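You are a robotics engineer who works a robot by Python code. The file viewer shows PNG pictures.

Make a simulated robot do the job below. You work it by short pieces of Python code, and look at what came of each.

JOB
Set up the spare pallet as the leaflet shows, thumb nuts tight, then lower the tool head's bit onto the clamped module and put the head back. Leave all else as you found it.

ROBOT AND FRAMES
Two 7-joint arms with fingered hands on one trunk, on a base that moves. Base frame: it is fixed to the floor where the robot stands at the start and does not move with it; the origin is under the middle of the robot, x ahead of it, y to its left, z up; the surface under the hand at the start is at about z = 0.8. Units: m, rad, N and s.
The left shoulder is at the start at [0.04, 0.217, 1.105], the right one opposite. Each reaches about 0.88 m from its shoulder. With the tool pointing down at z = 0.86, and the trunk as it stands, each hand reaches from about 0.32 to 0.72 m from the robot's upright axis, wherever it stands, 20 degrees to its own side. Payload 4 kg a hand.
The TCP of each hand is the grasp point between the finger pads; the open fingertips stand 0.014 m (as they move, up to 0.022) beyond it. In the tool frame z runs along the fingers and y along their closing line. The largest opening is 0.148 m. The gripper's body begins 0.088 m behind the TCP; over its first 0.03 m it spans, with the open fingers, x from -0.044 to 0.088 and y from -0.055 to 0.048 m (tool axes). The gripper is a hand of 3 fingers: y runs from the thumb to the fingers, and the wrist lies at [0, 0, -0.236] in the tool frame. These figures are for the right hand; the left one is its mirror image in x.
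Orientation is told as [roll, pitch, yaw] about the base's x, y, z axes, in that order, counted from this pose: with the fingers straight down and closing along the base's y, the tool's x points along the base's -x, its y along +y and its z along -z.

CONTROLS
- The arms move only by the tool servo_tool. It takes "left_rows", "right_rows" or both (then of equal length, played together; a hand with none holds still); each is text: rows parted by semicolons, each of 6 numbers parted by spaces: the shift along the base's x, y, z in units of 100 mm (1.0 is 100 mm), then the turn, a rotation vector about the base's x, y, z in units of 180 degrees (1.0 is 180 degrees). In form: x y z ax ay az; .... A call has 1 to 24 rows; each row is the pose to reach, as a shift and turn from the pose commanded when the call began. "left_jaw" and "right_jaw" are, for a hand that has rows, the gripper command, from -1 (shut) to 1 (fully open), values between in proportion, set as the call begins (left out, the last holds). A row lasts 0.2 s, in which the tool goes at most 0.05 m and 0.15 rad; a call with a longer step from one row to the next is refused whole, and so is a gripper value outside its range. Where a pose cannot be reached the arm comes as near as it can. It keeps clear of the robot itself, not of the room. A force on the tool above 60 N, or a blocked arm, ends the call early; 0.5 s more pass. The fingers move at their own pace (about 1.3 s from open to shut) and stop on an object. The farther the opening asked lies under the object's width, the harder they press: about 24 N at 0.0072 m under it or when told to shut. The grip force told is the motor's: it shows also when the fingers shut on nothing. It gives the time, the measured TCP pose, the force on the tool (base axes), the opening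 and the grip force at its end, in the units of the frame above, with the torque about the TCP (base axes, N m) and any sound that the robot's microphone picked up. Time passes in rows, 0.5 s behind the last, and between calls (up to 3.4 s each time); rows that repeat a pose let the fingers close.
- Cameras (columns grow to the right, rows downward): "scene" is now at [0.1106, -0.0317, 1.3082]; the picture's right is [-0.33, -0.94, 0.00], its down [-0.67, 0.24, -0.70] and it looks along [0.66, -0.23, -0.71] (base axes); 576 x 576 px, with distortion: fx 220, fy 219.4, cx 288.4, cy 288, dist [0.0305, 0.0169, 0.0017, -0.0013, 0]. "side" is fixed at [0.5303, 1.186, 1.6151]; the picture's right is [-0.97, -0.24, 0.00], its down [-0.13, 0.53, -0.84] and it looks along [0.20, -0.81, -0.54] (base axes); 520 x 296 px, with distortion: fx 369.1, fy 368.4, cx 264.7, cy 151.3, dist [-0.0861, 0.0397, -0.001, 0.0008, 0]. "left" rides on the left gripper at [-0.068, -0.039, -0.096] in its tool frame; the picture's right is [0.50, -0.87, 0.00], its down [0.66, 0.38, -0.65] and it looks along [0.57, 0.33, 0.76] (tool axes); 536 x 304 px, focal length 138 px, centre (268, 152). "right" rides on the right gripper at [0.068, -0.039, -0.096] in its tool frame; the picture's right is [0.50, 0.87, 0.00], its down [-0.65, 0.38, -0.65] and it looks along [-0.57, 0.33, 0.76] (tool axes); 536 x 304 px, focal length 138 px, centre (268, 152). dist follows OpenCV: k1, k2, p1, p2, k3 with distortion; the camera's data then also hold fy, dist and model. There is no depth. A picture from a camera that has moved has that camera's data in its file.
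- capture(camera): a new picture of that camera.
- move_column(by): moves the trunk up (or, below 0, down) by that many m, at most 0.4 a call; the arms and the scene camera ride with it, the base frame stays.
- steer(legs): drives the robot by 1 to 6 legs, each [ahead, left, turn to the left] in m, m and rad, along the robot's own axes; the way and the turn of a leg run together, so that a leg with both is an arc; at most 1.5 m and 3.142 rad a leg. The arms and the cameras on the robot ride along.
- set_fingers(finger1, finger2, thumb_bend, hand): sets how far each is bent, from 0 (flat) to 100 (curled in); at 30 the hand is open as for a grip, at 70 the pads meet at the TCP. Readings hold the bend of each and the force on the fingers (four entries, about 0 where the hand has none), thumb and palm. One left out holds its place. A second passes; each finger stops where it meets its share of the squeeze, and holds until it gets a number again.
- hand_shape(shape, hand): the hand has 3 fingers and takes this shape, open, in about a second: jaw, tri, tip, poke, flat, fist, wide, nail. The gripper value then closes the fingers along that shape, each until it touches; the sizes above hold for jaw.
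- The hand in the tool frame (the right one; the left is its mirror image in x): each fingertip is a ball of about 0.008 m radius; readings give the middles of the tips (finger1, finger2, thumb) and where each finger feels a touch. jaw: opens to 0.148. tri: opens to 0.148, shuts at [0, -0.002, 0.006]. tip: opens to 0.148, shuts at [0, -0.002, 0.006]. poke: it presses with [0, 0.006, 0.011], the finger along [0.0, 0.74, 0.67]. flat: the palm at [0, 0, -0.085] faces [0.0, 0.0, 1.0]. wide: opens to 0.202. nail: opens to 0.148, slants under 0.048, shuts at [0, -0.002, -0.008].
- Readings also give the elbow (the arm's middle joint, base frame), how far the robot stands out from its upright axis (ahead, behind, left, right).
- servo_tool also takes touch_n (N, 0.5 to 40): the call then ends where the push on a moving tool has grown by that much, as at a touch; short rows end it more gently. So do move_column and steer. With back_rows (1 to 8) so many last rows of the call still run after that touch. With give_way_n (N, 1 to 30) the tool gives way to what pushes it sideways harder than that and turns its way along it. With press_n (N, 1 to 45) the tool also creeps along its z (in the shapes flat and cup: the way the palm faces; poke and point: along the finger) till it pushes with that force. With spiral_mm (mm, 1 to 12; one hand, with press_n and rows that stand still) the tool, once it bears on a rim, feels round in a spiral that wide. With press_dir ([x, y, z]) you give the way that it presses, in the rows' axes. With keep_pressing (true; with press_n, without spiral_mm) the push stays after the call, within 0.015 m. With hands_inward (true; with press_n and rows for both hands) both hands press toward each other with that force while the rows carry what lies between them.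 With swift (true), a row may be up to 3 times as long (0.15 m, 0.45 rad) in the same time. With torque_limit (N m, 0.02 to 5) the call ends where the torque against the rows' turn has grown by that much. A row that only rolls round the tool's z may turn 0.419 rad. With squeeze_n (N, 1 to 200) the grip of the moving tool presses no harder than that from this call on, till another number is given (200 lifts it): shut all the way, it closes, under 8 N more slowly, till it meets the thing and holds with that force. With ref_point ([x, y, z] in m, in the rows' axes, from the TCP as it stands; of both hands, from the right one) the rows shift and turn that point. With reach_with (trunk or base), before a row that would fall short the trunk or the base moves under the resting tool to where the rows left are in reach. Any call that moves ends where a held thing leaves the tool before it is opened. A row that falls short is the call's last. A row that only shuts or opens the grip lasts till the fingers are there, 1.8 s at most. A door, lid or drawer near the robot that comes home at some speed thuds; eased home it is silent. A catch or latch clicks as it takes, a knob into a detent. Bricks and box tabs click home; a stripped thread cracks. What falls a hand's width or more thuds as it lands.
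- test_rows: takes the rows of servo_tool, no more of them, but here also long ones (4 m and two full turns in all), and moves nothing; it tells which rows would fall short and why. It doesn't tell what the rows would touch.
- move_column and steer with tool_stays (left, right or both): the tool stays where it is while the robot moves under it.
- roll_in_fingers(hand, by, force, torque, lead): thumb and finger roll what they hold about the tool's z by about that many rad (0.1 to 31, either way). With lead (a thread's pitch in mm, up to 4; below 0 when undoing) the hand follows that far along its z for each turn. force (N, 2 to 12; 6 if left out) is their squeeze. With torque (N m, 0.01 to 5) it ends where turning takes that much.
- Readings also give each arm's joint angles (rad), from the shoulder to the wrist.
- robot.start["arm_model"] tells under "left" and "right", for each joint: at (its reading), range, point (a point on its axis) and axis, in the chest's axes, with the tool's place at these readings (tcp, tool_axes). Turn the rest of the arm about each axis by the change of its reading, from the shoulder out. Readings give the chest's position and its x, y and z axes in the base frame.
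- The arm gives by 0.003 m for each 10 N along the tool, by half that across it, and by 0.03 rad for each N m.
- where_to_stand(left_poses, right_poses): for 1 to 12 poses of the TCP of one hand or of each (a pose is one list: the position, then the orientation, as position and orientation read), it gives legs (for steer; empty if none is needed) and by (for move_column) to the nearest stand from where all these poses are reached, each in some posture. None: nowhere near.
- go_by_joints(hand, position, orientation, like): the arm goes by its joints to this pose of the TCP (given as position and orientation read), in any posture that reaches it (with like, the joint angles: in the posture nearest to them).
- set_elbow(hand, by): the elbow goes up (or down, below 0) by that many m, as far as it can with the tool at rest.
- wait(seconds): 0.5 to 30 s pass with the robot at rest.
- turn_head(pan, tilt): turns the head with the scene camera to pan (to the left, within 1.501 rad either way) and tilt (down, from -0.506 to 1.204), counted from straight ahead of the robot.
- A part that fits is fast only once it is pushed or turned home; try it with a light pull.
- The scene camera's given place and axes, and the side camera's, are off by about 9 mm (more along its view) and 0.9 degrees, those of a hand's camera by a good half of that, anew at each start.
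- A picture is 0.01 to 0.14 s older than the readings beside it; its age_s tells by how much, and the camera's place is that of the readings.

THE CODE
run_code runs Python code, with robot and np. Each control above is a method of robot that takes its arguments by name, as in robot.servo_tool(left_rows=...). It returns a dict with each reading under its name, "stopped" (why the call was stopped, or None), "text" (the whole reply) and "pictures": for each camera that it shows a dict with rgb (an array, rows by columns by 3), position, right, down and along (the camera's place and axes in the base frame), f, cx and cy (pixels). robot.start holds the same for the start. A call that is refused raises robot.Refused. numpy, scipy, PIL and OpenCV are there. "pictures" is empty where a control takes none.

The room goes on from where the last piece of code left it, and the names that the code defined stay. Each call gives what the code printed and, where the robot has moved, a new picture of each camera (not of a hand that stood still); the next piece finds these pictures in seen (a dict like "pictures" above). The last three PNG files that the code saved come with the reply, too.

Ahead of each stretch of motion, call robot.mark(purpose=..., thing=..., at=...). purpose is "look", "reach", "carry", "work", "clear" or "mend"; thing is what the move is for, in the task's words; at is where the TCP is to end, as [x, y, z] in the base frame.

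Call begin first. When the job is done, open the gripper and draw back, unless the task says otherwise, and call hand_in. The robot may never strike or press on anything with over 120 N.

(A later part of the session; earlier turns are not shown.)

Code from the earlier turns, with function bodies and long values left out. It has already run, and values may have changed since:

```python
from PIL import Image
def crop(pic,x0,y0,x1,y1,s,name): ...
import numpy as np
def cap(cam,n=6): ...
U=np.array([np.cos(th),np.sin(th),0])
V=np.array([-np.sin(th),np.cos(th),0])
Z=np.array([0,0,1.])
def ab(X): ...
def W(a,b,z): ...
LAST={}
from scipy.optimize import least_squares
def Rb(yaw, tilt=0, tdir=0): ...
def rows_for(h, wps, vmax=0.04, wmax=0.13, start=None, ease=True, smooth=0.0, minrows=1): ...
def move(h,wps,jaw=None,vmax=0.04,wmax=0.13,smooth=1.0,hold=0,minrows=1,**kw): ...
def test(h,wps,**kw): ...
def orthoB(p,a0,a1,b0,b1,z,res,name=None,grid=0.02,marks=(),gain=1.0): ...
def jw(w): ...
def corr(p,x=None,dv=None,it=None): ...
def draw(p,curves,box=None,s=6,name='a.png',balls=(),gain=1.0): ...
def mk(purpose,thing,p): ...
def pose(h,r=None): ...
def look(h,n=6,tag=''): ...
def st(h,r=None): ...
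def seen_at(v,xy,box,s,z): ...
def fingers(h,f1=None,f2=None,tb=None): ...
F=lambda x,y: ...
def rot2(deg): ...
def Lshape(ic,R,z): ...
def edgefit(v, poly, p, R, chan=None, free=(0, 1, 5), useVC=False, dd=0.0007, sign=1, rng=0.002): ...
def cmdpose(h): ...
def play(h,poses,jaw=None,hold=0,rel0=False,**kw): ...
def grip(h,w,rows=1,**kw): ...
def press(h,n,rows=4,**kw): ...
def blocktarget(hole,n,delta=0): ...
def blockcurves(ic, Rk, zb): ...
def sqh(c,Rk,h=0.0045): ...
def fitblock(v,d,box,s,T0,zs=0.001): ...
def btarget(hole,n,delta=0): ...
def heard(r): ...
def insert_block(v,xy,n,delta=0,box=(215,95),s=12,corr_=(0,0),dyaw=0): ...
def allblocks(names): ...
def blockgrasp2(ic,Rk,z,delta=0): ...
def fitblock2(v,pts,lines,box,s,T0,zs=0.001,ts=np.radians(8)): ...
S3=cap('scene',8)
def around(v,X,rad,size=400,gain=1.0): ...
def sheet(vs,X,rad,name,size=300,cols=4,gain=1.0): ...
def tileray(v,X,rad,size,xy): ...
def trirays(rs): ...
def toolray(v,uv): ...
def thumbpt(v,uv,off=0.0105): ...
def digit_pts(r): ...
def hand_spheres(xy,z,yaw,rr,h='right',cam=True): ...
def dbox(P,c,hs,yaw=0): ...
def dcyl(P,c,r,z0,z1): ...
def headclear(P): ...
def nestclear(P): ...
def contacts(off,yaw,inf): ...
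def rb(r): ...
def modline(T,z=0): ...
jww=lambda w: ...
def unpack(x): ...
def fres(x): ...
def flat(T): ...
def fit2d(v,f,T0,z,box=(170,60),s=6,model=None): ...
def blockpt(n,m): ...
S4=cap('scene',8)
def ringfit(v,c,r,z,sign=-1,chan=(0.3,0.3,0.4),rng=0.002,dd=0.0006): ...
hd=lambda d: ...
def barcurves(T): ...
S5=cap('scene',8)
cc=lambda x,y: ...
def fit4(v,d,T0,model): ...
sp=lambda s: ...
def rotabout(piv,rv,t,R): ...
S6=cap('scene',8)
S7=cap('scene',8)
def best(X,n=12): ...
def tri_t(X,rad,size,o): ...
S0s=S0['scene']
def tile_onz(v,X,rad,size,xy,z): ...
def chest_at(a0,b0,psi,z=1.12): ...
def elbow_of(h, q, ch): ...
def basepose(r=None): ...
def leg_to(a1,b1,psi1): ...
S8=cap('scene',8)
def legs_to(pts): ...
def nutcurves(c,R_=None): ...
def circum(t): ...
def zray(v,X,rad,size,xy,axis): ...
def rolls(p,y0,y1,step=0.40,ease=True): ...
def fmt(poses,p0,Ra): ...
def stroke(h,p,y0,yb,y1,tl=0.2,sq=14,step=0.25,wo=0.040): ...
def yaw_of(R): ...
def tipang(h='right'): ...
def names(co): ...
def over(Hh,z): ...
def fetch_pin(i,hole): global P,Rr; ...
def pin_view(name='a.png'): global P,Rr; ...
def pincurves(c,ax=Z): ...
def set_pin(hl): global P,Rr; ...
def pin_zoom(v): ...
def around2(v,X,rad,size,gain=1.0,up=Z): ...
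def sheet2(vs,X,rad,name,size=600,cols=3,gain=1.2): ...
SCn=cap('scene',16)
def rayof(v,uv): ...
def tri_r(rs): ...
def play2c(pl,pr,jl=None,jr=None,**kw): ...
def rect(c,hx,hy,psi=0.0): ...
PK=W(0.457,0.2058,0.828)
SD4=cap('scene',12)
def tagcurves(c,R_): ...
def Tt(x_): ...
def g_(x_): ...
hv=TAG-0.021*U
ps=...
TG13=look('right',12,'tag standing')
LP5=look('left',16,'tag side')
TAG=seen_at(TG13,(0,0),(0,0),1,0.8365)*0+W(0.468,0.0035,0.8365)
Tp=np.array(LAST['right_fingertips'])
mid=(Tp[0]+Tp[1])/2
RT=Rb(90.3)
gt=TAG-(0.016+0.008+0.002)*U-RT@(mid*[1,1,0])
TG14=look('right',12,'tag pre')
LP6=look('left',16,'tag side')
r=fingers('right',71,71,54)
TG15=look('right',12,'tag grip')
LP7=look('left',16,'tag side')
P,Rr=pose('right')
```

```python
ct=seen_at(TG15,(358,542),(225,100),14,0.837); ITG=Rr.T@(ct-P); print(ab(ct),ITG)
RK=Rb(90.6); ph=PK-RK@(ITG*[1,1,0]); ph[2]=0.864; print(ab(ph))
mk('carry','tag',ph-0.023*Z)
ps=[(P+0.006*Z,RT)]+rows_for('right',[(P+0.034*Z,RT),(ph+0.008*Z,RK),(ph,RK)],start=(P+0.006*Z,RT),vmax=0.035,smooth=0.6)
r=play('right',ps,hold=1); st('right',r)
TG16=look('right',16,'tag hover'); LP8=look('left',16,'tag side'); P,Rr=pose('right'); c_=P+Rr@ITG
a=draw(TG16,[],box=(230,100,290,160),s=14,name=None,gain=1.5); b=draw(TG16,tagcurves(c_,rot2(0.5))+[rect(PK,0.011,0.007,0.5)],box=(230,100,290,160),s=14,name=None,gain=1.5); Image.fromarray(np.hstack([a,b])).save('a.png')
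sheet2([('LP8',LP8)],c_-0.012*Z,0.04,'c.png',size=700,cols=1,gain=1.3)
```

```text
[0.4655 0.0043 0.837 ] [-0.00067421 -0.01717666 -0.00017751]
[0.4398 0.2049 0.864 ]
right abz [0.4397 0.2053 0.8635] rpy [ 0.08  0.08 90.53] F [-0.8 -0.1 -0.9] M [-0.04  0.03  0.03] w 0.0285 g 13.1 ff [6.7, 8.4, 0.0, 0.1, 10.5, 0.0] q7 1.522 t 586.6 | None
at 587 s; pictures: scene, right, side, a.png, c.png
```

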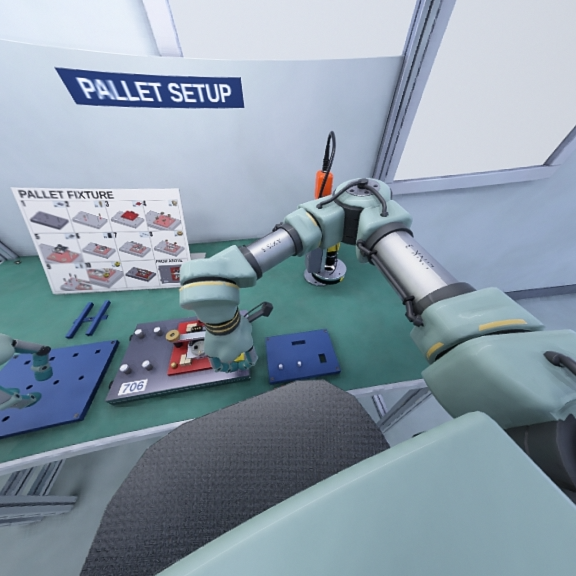

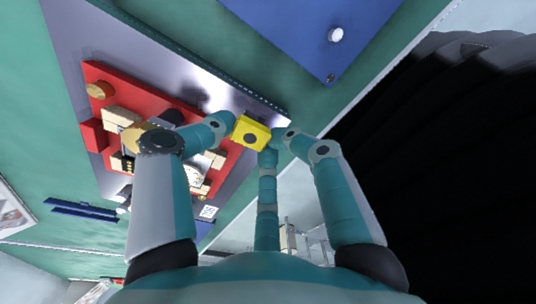

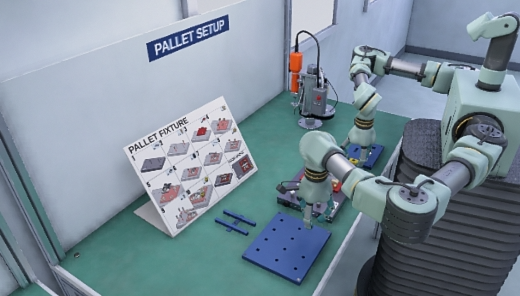

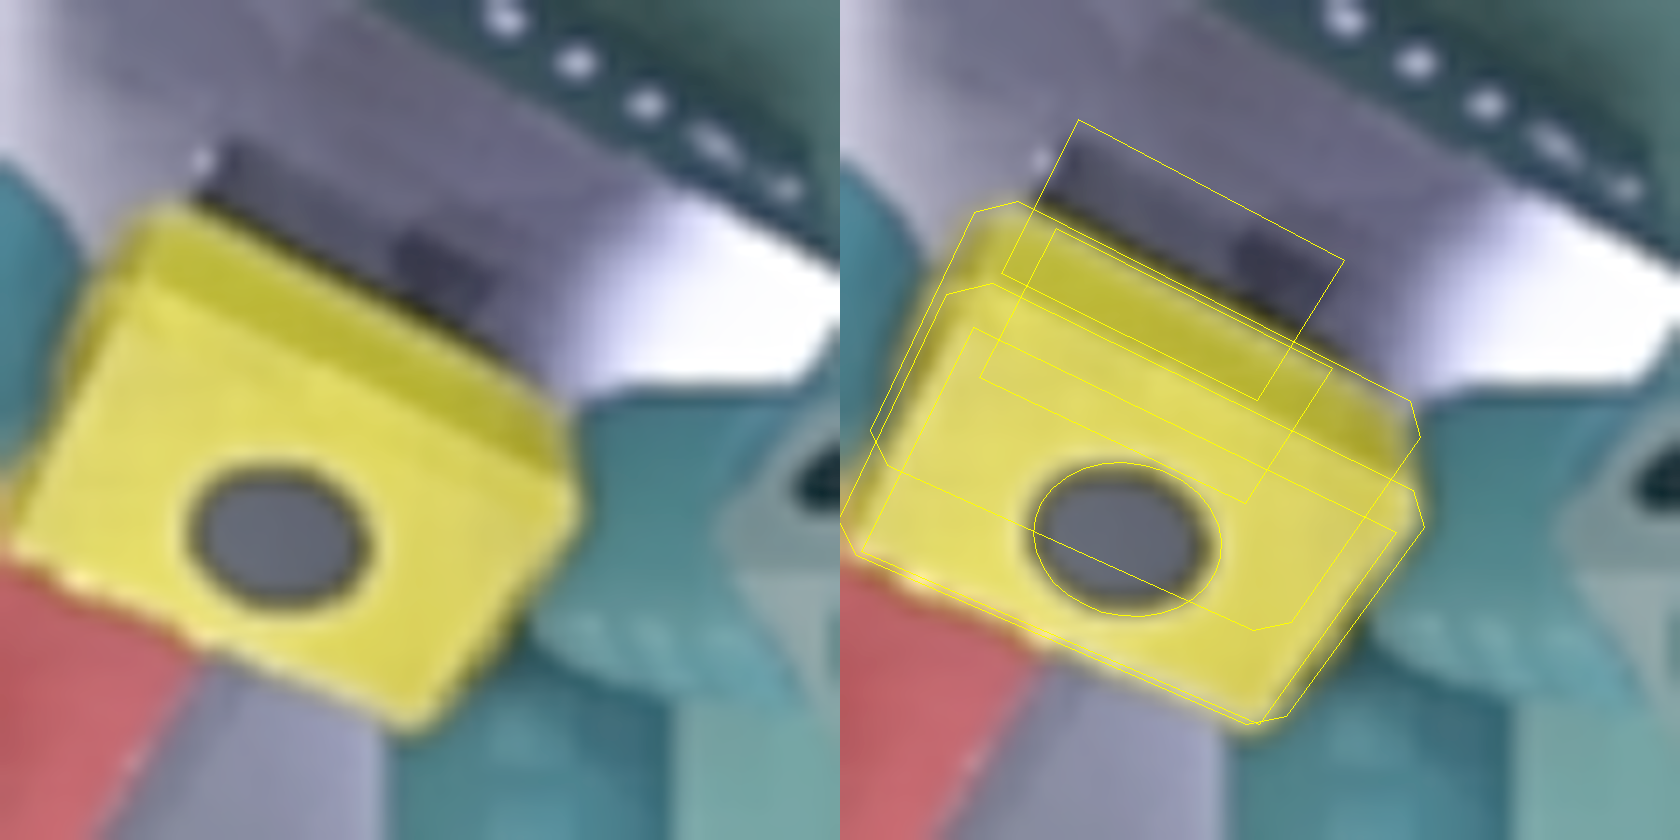

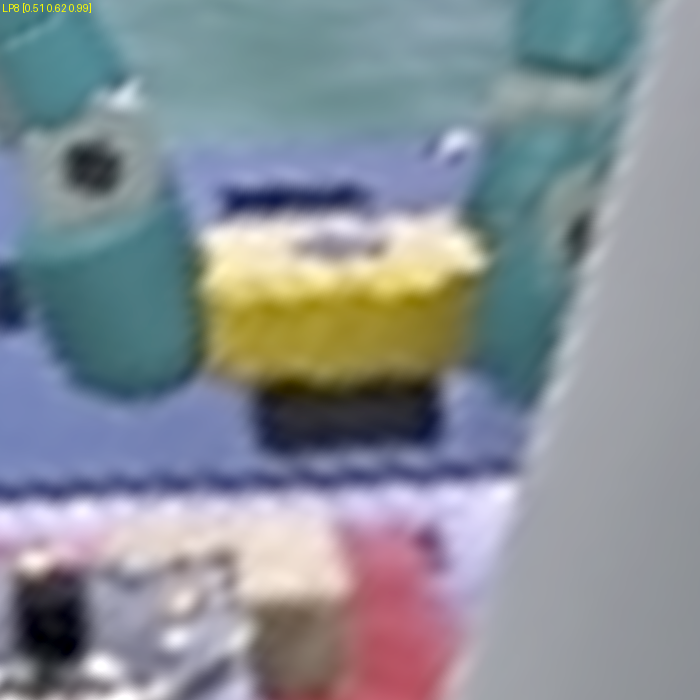

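```python
k1=seen_at(TG16,(229,133),(230,100),14,0.828); k2=seen_at(TG16,(497,275),(230,100),14,0.828); print(ab(k1),ab(k2))
PK=(k1+k2)/2+0.007*V; ct=seen_at(TG16,(280,538),(230,100),14,P[2]+0.0002); ITG=Rr.T@(ct-P); print(ab(PK),ab(ct))
ph=PK-RK@(ITG*[1,1,0]); ph[2]=0.854; print(ab(ph))
r=move('right',[(ph,RK)],vmax=0.01)
r=play('right',[(ph-0.003*k*Z,RK) for k in range(1,5)],touch_n=3.5); st('right',r); print(LAST['right_fingertips'])
TG17=look('right',12,'tag in'); LP9=look('left',16,'tag side'); P,Rr=pose('right'); c_=P+Rr@ITG
draw(TG17,tagcurves(c_,rot2(0.5))+[rect(PK,0.011,0.007,0.5)],box=(225,100,305,165),s=14,name='a.png',gain=1.3)
sheet2([('LP9',LP9)],c_-0.006*Z,0.04,'c.png',size=700,cols=1,gain=1.3)
```

```text
[0.4682 0.2002 0.828 ] [0.446 0.2   0.828]
[0.4571 0.2071 0.828 ] [0.4574 0.206  0.8637]
[0.4394 0.2063 0.854 ]
right abz [0.4393 0.2068 0.8453] rpy [ 0.18  0.11 90.45] F [ 0.1 -0.3 -1. ] M [ 0.02 -0.01  0.01] w 0.0285 g 13.1 ff [6.5, 8.2, 0.0, 0.0, 11.0, 0.1] q7 1.536 t 588.9 | stopped in row 4 (right hand): the force on the tool changed by as much as was asked; the commanded pose now lies on the row's line, as far along as the tool got
  >> stopped in row 4 (right hand): the force on the tool changed by as much as was asked; the commanded pose now lies on the row's line, as far along as the tool got
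[[0.0061, 0.0039, 0.0046], [-0.0068, 0.0037, 0.0053], [0.0, -0.0388, 0.006]]
at 589 s; pictures: scene, right, side, a.png, c.png
```

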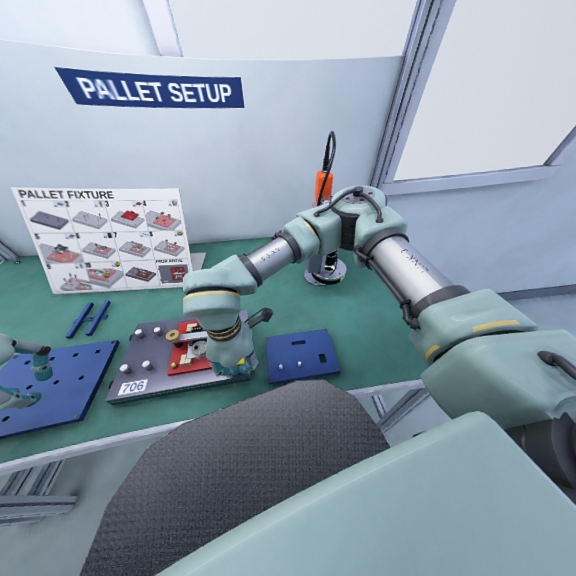

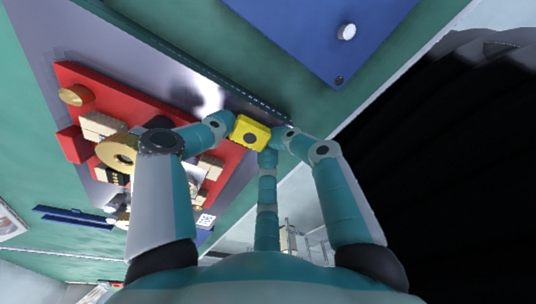

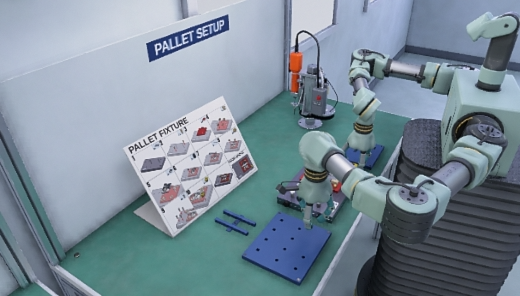

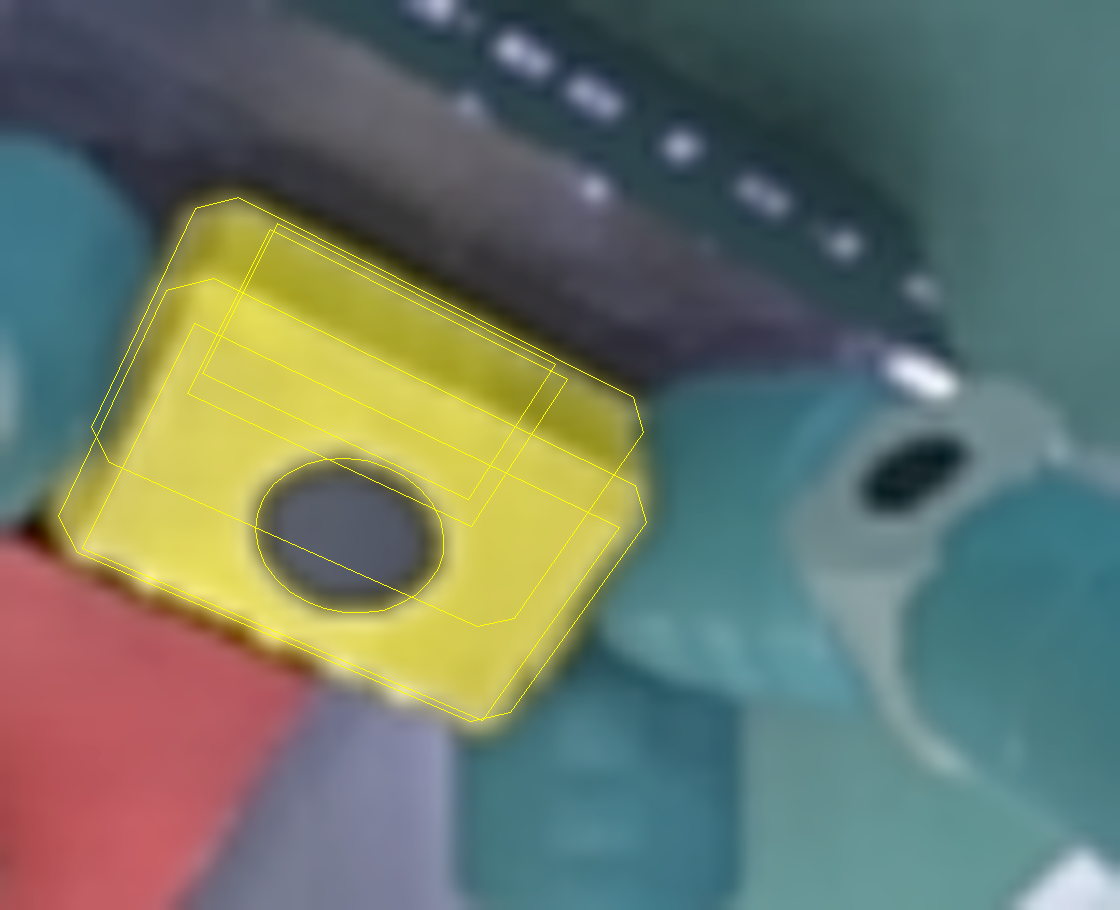

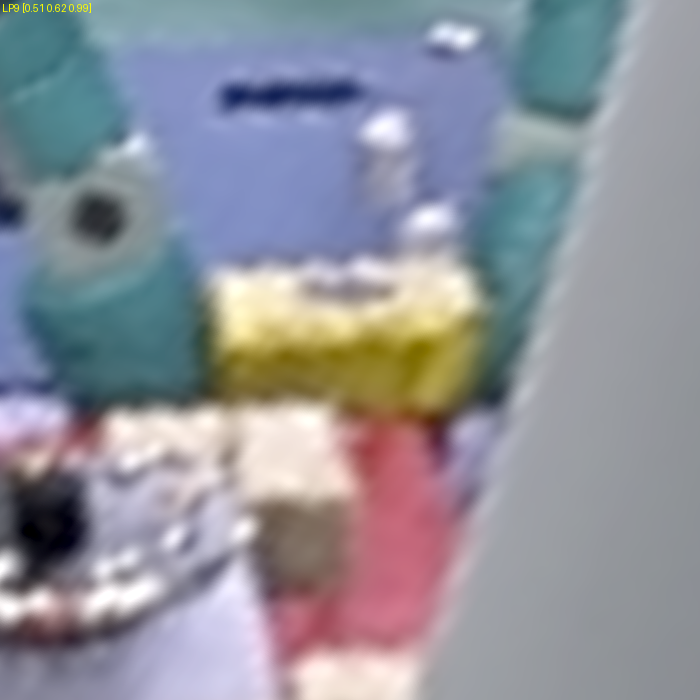

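```python
r=fingers('right',67.5,67.5,50)
P,Rr=pose('right'); pc_=PK.copy(); pc_[2]=0.863
mk('work','tag',pc_-0.009*Z)
r=play('right',[(P+0.008*Z,RK),(P+0.02*Z+0.003*U,RK)]); st('right')
r=play('right',rows_for('right',[(pc_+0.002*Z,RK),(pc_,RK)],vmax=0.008),jaw=jw(0.002),squeeze_n=14,hold=1); st('right'); print(LAST['right_fingertips'])
TG18=look('right',12,'tag press'); LP10=look('left',16,'tag side'); P,Rr=pose('right'); c_=PK+0.0175*Z
draw(TG18,tagcurves(c_,rot2(0.5)),box=(225,100,305,165),s=14,name='a.png',gain=1.3)
sheet2([('LP9',LP9),('LP10',LP10)],c_,0.04,'c.png',size=600,cols=2,gain=1.3)
```

```text
[[0.0117, 0.0065, 0.0055], [-0.0124, 0.0075, 0.0046], [-0.0002, -0.0454, 0.0062]] [67.0, 67.0, 49.0] [0.0, 0.0, 0.0, 0.0, 0.0, 0.1] None
right abz [0.442  0.2063 0.8659] rpy [-0.06 -0.04 90.69] F [-1.1 -0.2 -0.1] M [-0.01 -0.   -0.01] w 0.0386 g 0.0 ff [0.0, 0.0, 0.0, 0.1, 0.0, 0.0] q7 1.513 t 591.0 | None
right abz [0.4574 0.2069 0.8634] rpy [-0.08 -0.04 90.69] F [-0.3 -0.2  3. ] M [-0.02  0.01  0.02] w 0.0116 g 0.0 ff [0.0, 0.1, 0.0, 0.0, 0.0, 0.0] q7 1.457 t 592.5 | None
[[0.0053, 0.0031, 0.0073], [-0.007, 0.003, 0.0077], [0.0, -0.0235, 0.0061]]
at 593 s; pictures: scene, right, side, a.png, c.png
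```

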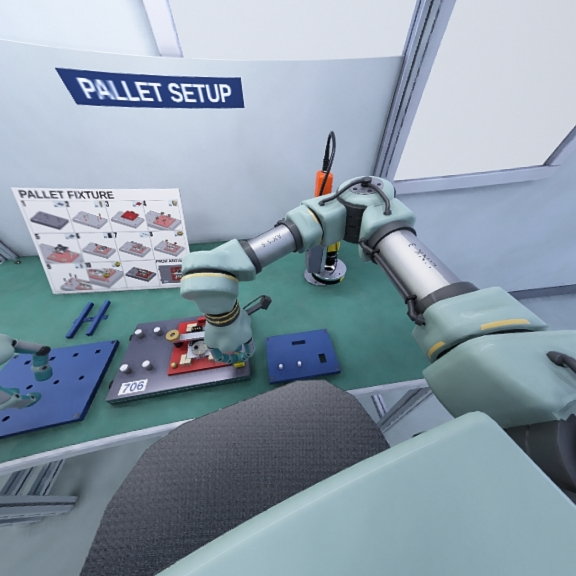

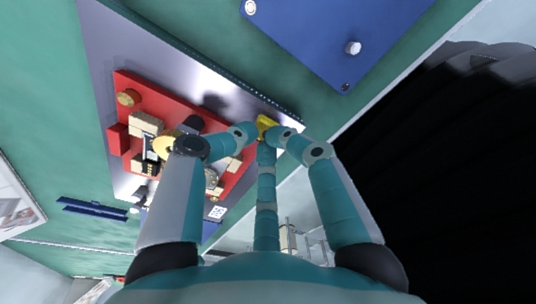

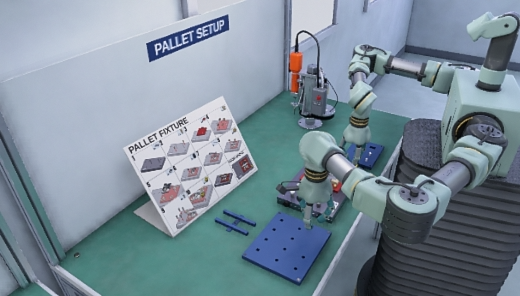

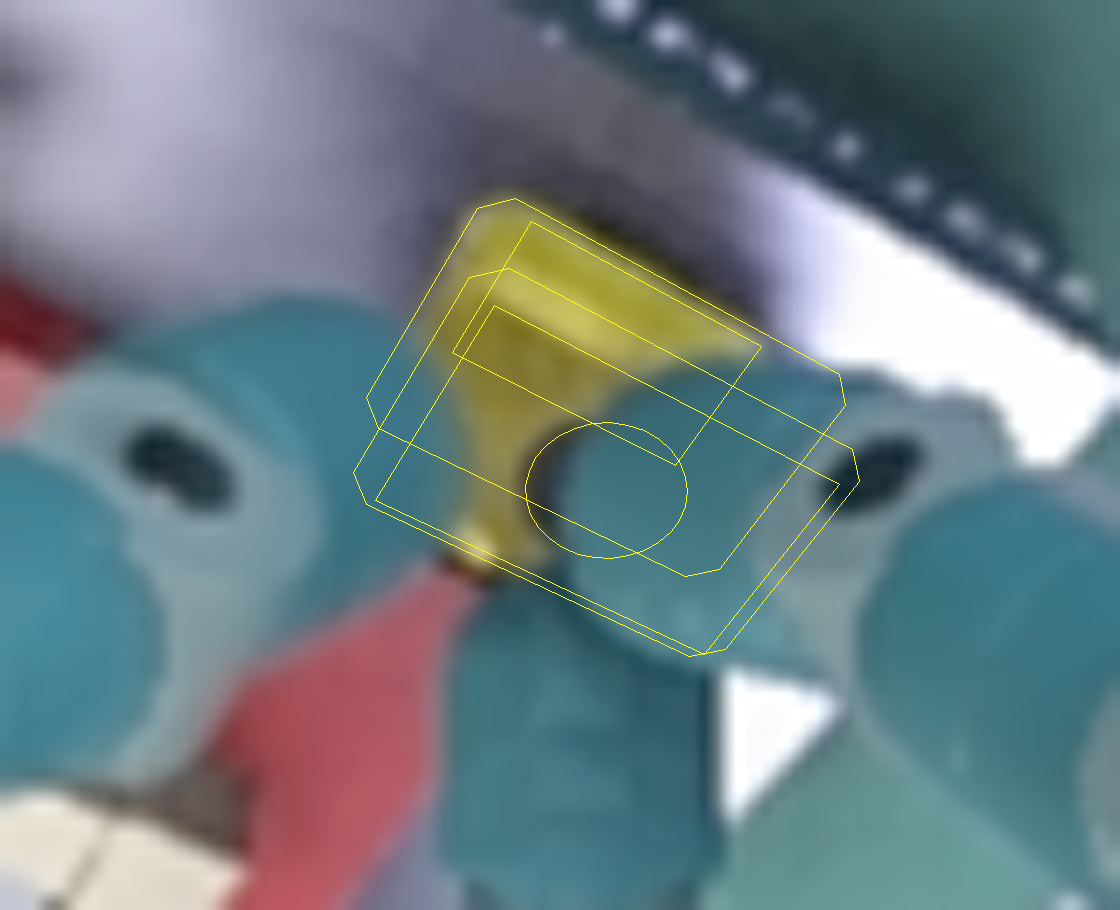

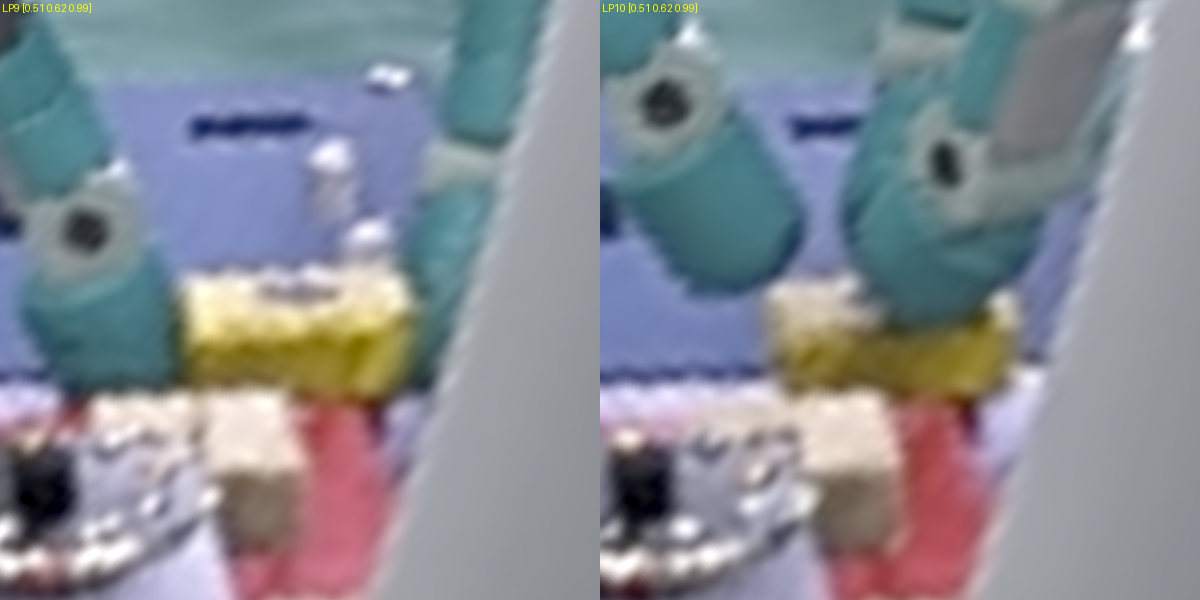

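```python
P,Rr=pose('right'); pq=P+0.003*U
r=play('right',[(pq,Rr)]*7,rel0=True,press_n=20); st('right',r); print(LAST['right_fingertips'],LAST.get('right_touch'))
LP11=look('left',16,'tag side'); sheet2([('LP10',LP10),('LP11',LP11)],c_,0.04,'c.png',size=600,cols=2,gain=1.3)
```

```text
right abz [0.4585 0.2079 0.8567] rpy [-0.15 -0.26 90.96] F [-4.2  0.1 18.7] M [-0.01  0.12  0.04] w 0.0001 g 14.5 ff [0.1, 0.0, 0.1, 0.1, 0.0, 0.0] q7 1.45 t 594.4 | None
  >> heard: snap
[[0.0055, 0.0026, 0.0059], [-0.0061, 0.0035, 0.0066], [0.0001, -0.0072, 0.0054]] None
at 594 s; pictures: scene, right, side, c.png
```

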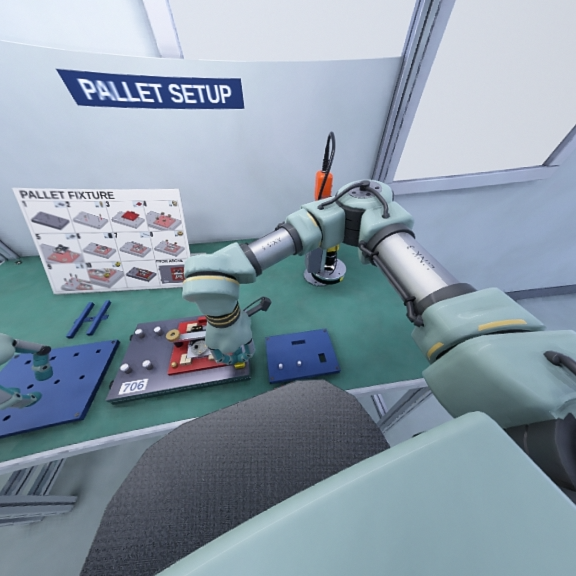

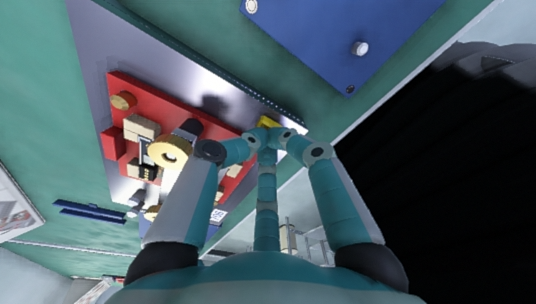

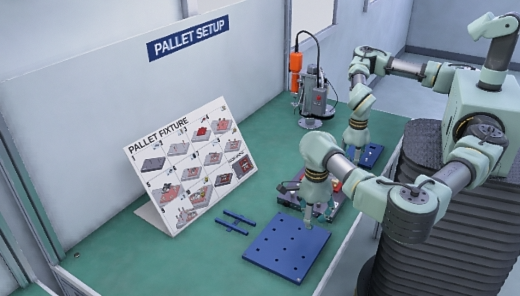

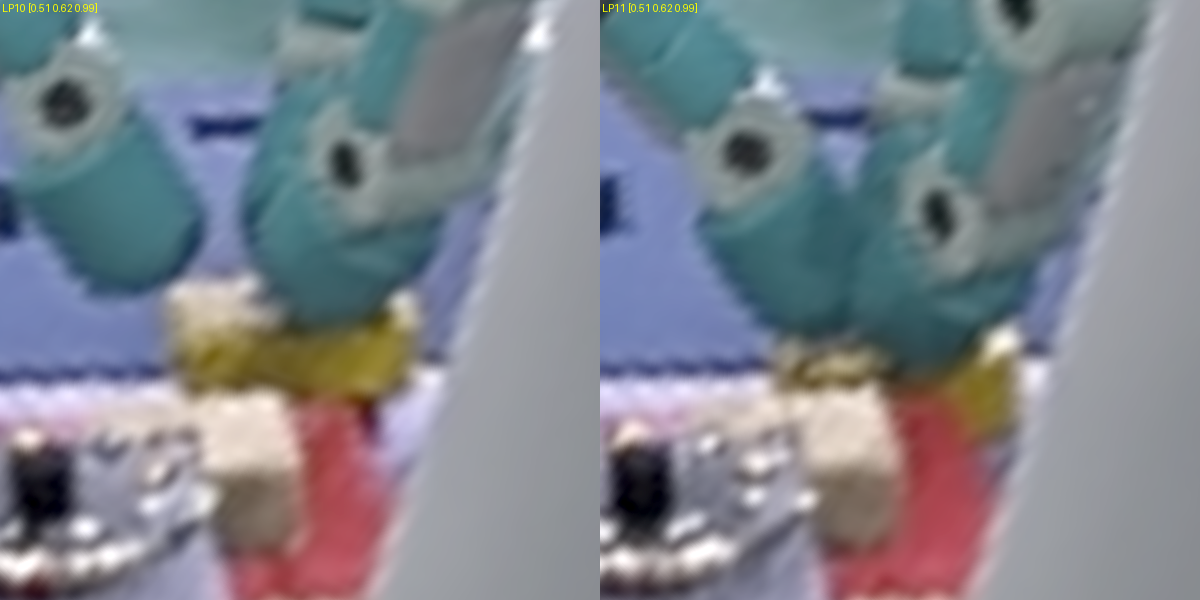

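```python
SDk=cap('side',24); SDk['hand']='side'
for v in (S0s,S3,S4,S5,S6,S7,S8,SCn,SD4): v['hand']='scene'
Xk=W(0.76,-0.06,1.09)
sheet2([('S0s',S0s),('S3',S3),('S5',S5),('S8',S8),('SD4',SD4),('side',SDk)],Xk,0.14,'a.png',size=620,cols=3,gain=1.2)
```

```text
at 594 s; pictures: a.png
```

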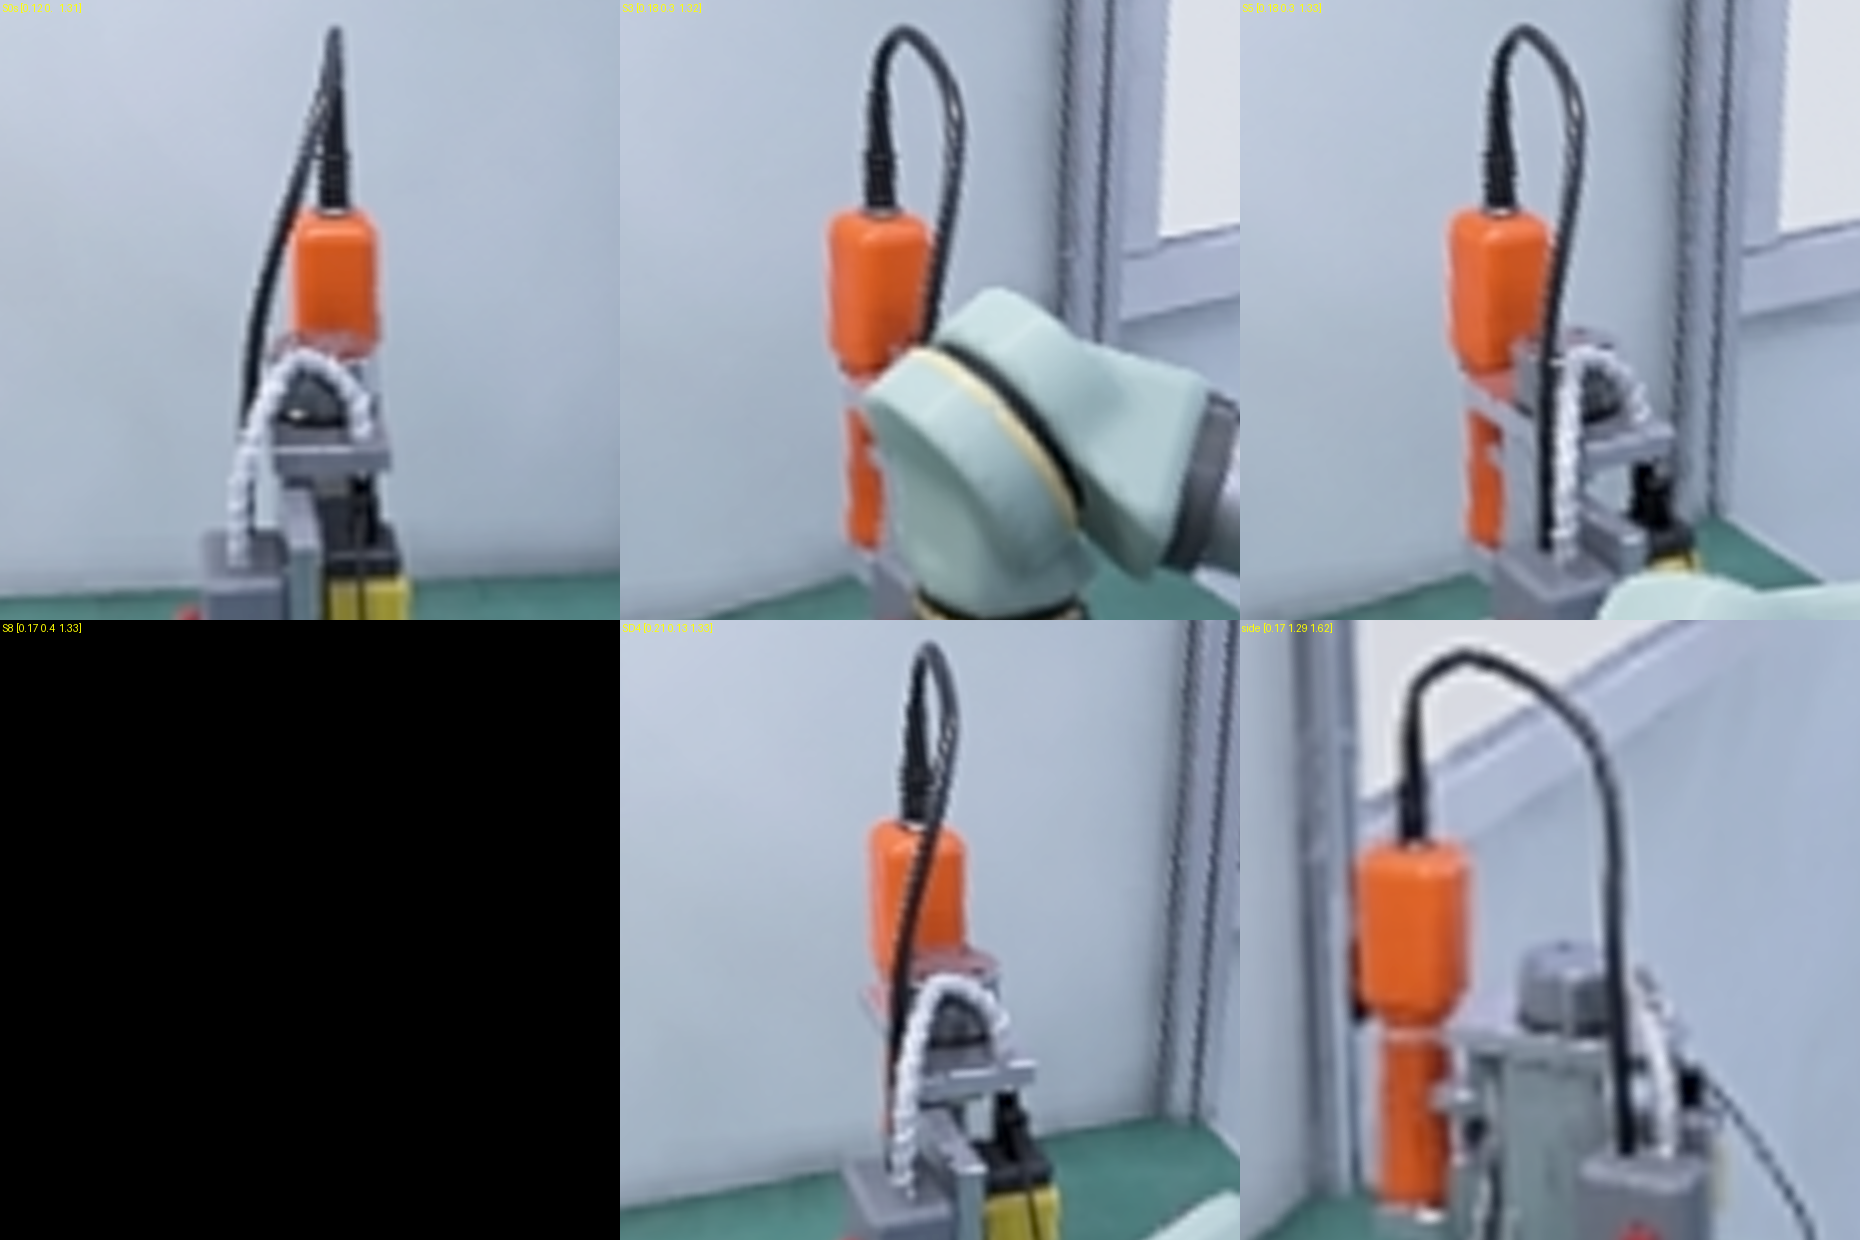

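```python
from scipy.interpolate import CubicSpline
def fitcurve(obs,init,wreg=0.1):
    rays=[tileray(v,Xk,0.14,620,xy) for v,pts in obs for xy in pts]; O_=np.array([r_[0] for r_ in rays]); E_=np.array([r_[1] for r_ in rays])
    init=np.array([W(*p_) for p_ in init]); n=len(init); ts=np.linspace(0,n-1,400)
    def f(x_):
        C=CubicSpline(np.arange(n),x_.reshape(n,3))(ts)
        D=np.linalg.norm(np.cross(C[None]-O_[:,None],E_[:,None]),axis=2).min(1)
        return np.r_[D/0.001,(x_-init.ravel())/0.01*wreg*3]
    so=least_squares(f,init.ravel(),x_scale=0.001); print('rms mm',np.sqrt((so.fun[:len(rays)]**2).mean()).round(2))
    return CubicSpline(np.arange(n),so.x.reshape(n,3))(np.linspace(0,n-1,60))
CAB=fitcurve([(S0s,[(333,205),(334,120),(335,35),(325,90),(305,160),(285,220),(265,290),(252,360),(248,420)]),
 (S5,[(260,205),(258,120),(265,55),(285,30),(315,55),(336,110),(333,170),(320,250),(312,330),(306,430),(305,545)]),
 (SD4,[(295,200),(297,100),(310,28),(330,75),(330,110),(318,180),(298,270),(280,380),(273,470),(270,545)]),
 (SDk,[(172,220),(171,120),(182,62),(228,35),(285,60),(340,100),(365,150),(375,230),(373,330),(378,430),(388,535)])],
 [(0.837,-0.08,1.114),(0.837,-0.08,1.17),(0.81,-0.074,1.21),(0.76,-0.06,1.2),(0.735,-0.048,1.16),(0.72,-0.035,1.09),(0.71,-0.03,1.0)])
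print(np.array([ab(c) for c in CAB[::4]]))
HOS=fitcurve([(S0s,[(238,560),(240,490),(255,425),(280,372),(303,357),(335,372),(358,405),(362,432)]),
 (S5,[(325,560),(327,470),(330,400),(340,360),(358,352),(385,380),(402,420)]),
 (SD4,[(283,575),(286,480),(300,410),(320,370),(340,365),(370,380),(382,405)]),
 (SDk,[(428,540),(422,460),(405,405)])],
 [(0.69,-0.028,1.0),(0.70,-0.035,1.05),(0.715,-0.054,1.083),(0.72,-0.075,1.07),(0.725,-0.082,1.045)])
print(np.array([ab(c) for c in HOS[::6]]))
print('knob top'); KT=tri_r([tileray(v,Xk,0.14,620,xy) for v,xy in [(S0s,(318,340)),(S5,(325,345)),(SD4,(335,340)),(SDk,(325,335))]])
sheet2([('S0s',S0s),('S5',S5),('SD4',SD4),('side',SDk)],KT-0.015*Z,0.06,'a.png',size=600,cols=2,gain=1.3)
```

```text
rms mm 0.57
[[ 0.8378 -0.0788  1.1144]
 [ 0.8372 -0.079   1.1336]
 [ 0.8377 -0.0793  1.1563]
 [ 0.8361 -0.0794  1.1787]
 [ 0.8295 -0.0788  1.1969]
 [ 0.8149 -0.0773  1.2069]
 [ 0.7915 -0.0745  1.2065]
 [ 0.7659 -0.0702  1.1984]
 [ 0.7458 -0.0641  1.1863]
 [ 0.7331 -0.0569  1.1713]
 [ 0.7255 -0.0493  1.1526]
 [ 0.721  -0.0421  1.1296]
 [ 0.718  -0.0357  1.1019]
 [ 0.7151 -0.0304  1.0694]
 [ 0.7108 -0.0263  1.0316]]
rms mm 0.76
[[ 0.6869 -0.0231  1.0021]
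 [ 0.6872 -0.0233  1.0244]
 [ 0.6929 -0.0269  1.0452]
 [ 0.7016 -0.0331  1.0629]
 [ 0.7106 -0.0413  1.0757]
 [ 0.7172 -0.0505  1.0821]
 [ 0.7198 -0.06    1.0812]
 [ 0.719  -0.0686  1.0749]
 [ 0.7165 -0.0751  1.0658]
 [ 0.7135 -0.0786  1.0561]]
knob top
[ 0.7542 -0.0659  1.076 ] [2.8, 2.5, 4.1, 0.9]
at 594 s; pictures: a.png
```

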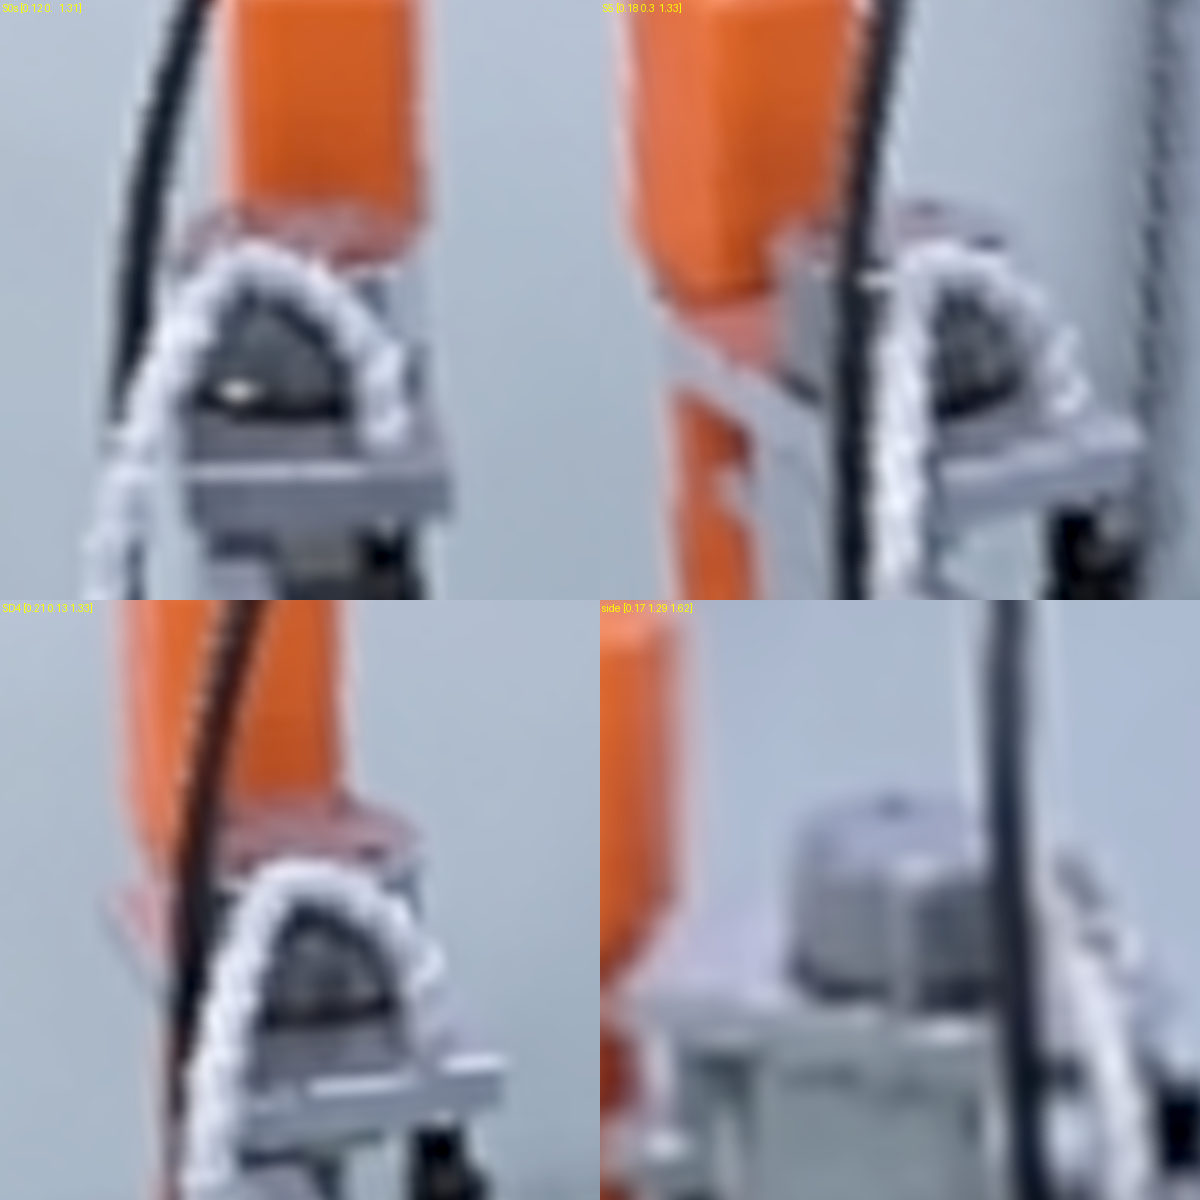

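```python
KN=np.array([0.755,-0.065])
CABb=np.array([ab(c) for c in CAB]); HOSb=np.array([ab(c) for c in HOS])
def topclear(S):
    d=lambda C,r_:(np.linalg.norm(S[:,None,:3]-C[None],axis=2)-S[:,3:4]-r_).min()
    return dict(driver=dbox(S,np.array([0.8375,-0.079,1.08]),np.array([0.02,0.02,0.034]),-10),hose=d(HOSb,0.0045),cable=d(CABb,0.004))
for yw in range(-30,100,10):
    o=[]
    for r_ in (0.038,0.029):
        S=hand_spheres(KN,1.066,yw,[r_]*3,cam=False)[:54]; o.append({k:round(float(v)*1000) for k,v in topclear(S).items()})
    print(yw,[(h_+yw)%360 for h_ in (270,30,150)],o)
RH=Rb(52); P,Rr=pose('right')
wps=[(P+0.05*Z,Rb(88)),(W(0.53,0.05,1.02),Rb(72)),(W(0.63,-0.11,1.10),Rb(58)),(W(0.725,-0.145,1.108),RH)]
t=test('right',wps+[(W(0.755,-0.065,1.102),RH),(W(0.755,-0.065,1.066),RH),(W(0.755,-0.065,1.125),RH),(W(0.60,0.15,1.15),Rb(40)),(W(0.435,0.344,1.15),Rb(22)),(W(0.435,0.344,1.10),Rb(22))],vmax=0.045)
```

```text
-30 [240, 0, 120] [{'driver': -10, 'hose': 13, 'cable': 4}, {'driver': -5, 'hose': 12, 'cable': 3}]
-20 [250, 10, 130] [{'driver': -7, 'hose': 5, 'cable': -5}, {'driver': -3, 'hose': 5, 'cable': -5}]
-10 [260, 20, 140] [{'driver': 3, 'hose': -3, 'cable': -12}, {'driver': 4, 'hose': -2, 'cable': -12}]
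0 [270, 30, 150] [{'driver': 14, 'hose': -11, 'cable': -12}, {'driver': 14, 'hose': -9, 'cable': -12}]
10 [280, 40, 160] [{'driver': 24, 'hose': -9, 'cable': -9}, {'driver': 24, 'hose': -13, 'cable': -9}]
20 [290, 50, 170] [{'driver': 34, 'hose': -3, 'cable': -4}, {'driver': 34, 'hose': -10, 'cable': -4}]
30 [300, 60, 180] [{'driver': 25, 'hose': -5, 'cable': 2}, {'driver': 25, 'hose': -11, 'cable': 2}]
40 [310, 70, 190] [{'driver': 15, 'hose': -10, 'cable': 7}, {'driver': 15, 'hose': -12, 'cable': 7}]
50 [320, 80, 200] [{'driver': 4, 'hose': -10, 'cable': 13}, {'driver': 5, 'hose': -7, 'cable': 13}]
60 [330, 90, 210] [{'driver': -7, 'hose': -3, 'cable': 18}, {'driver': -3, 'hose': -2, 'cable': 18}]
70 [340, 100, 220] [{'driver': -10, 'hose': 3, 'cable': 10}, {'driver': -5, 'hose': 4, 'cable': 14}]
80 [350, 110, 230] [{'driver': -11, 'hose': 10, 'cable': 6}, {'driver': -6, 'hose': 10, 'cable': 10}]
90 [0, 120, 240] [{'driver': -10, 'hose': 13, 'cable': 4}, {'driver': -5, 'hose': 12, 'cable': 3}]
24 every row is in reach
right fingertips at the last pose, as now bent (base frame): [[0.512, 0.207, 1.086], [0.523, 0.208, 1.086], [0.518, 0.198, 1.086]]
at 594 s; pictures: scene, side
```

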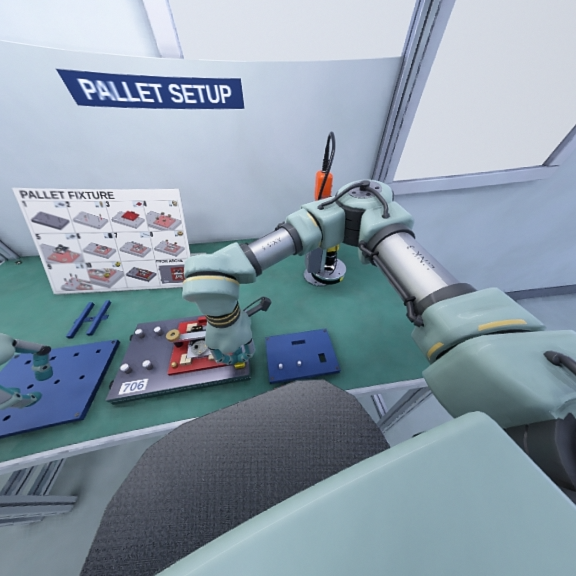

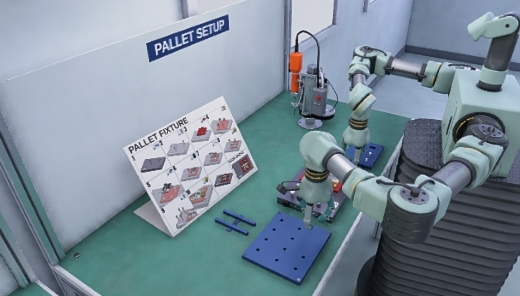

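```python
RH=Rb(68)
wps=[(P+0.04*Z,Rb(90)),(W(0.53,0.06,1.02),Rb(80)),(W(0.63,-0.10,1.105),Rb(70)),(W(0.715,-0.15,1.112),RH)]
mk('reach','tool head',W(0.755,-0.065,1.067))
ps=rows_for('right',wps,vmax=0.042,smooth=1.2)
r=play('right',ps[:3]); TG19=look('right',8,'tag done')
r=play('right',ps[3:],jaw=jw(0.062),squeeze_n=200); st('right',r); print(LAST['right_elbow'],LAST['chest position'])
H1=look('right',16,'head hover'); crop(H1,0,0,536,304,2,'a.png')
sheet2([('H1',H1)],KT-0.015*Z,0.09,'b.png',size=1000,cols=1,gain=1.2); crop(TG19,0,0,536,304,2,'c.png');
```

```text
right abz [ 0.7159 -0.1483  1.1113] rpy [-0.28 -0.03 68.23] F [ 0.2 -0.9  0.5] M [ 0.01 -0.01 -0.01] w 0.0613 g 0.1 ff [0.1, 0.0, 0.0, 0.0, 0.0, 0.1] q7 0.023 t 599.3 | None
[0.3643, -0.3533, 1.2771] [0.1327, 0.1049, 1.1172]
at 599 s; pictures: scene, right, side, a.png, b.png, c.png
```

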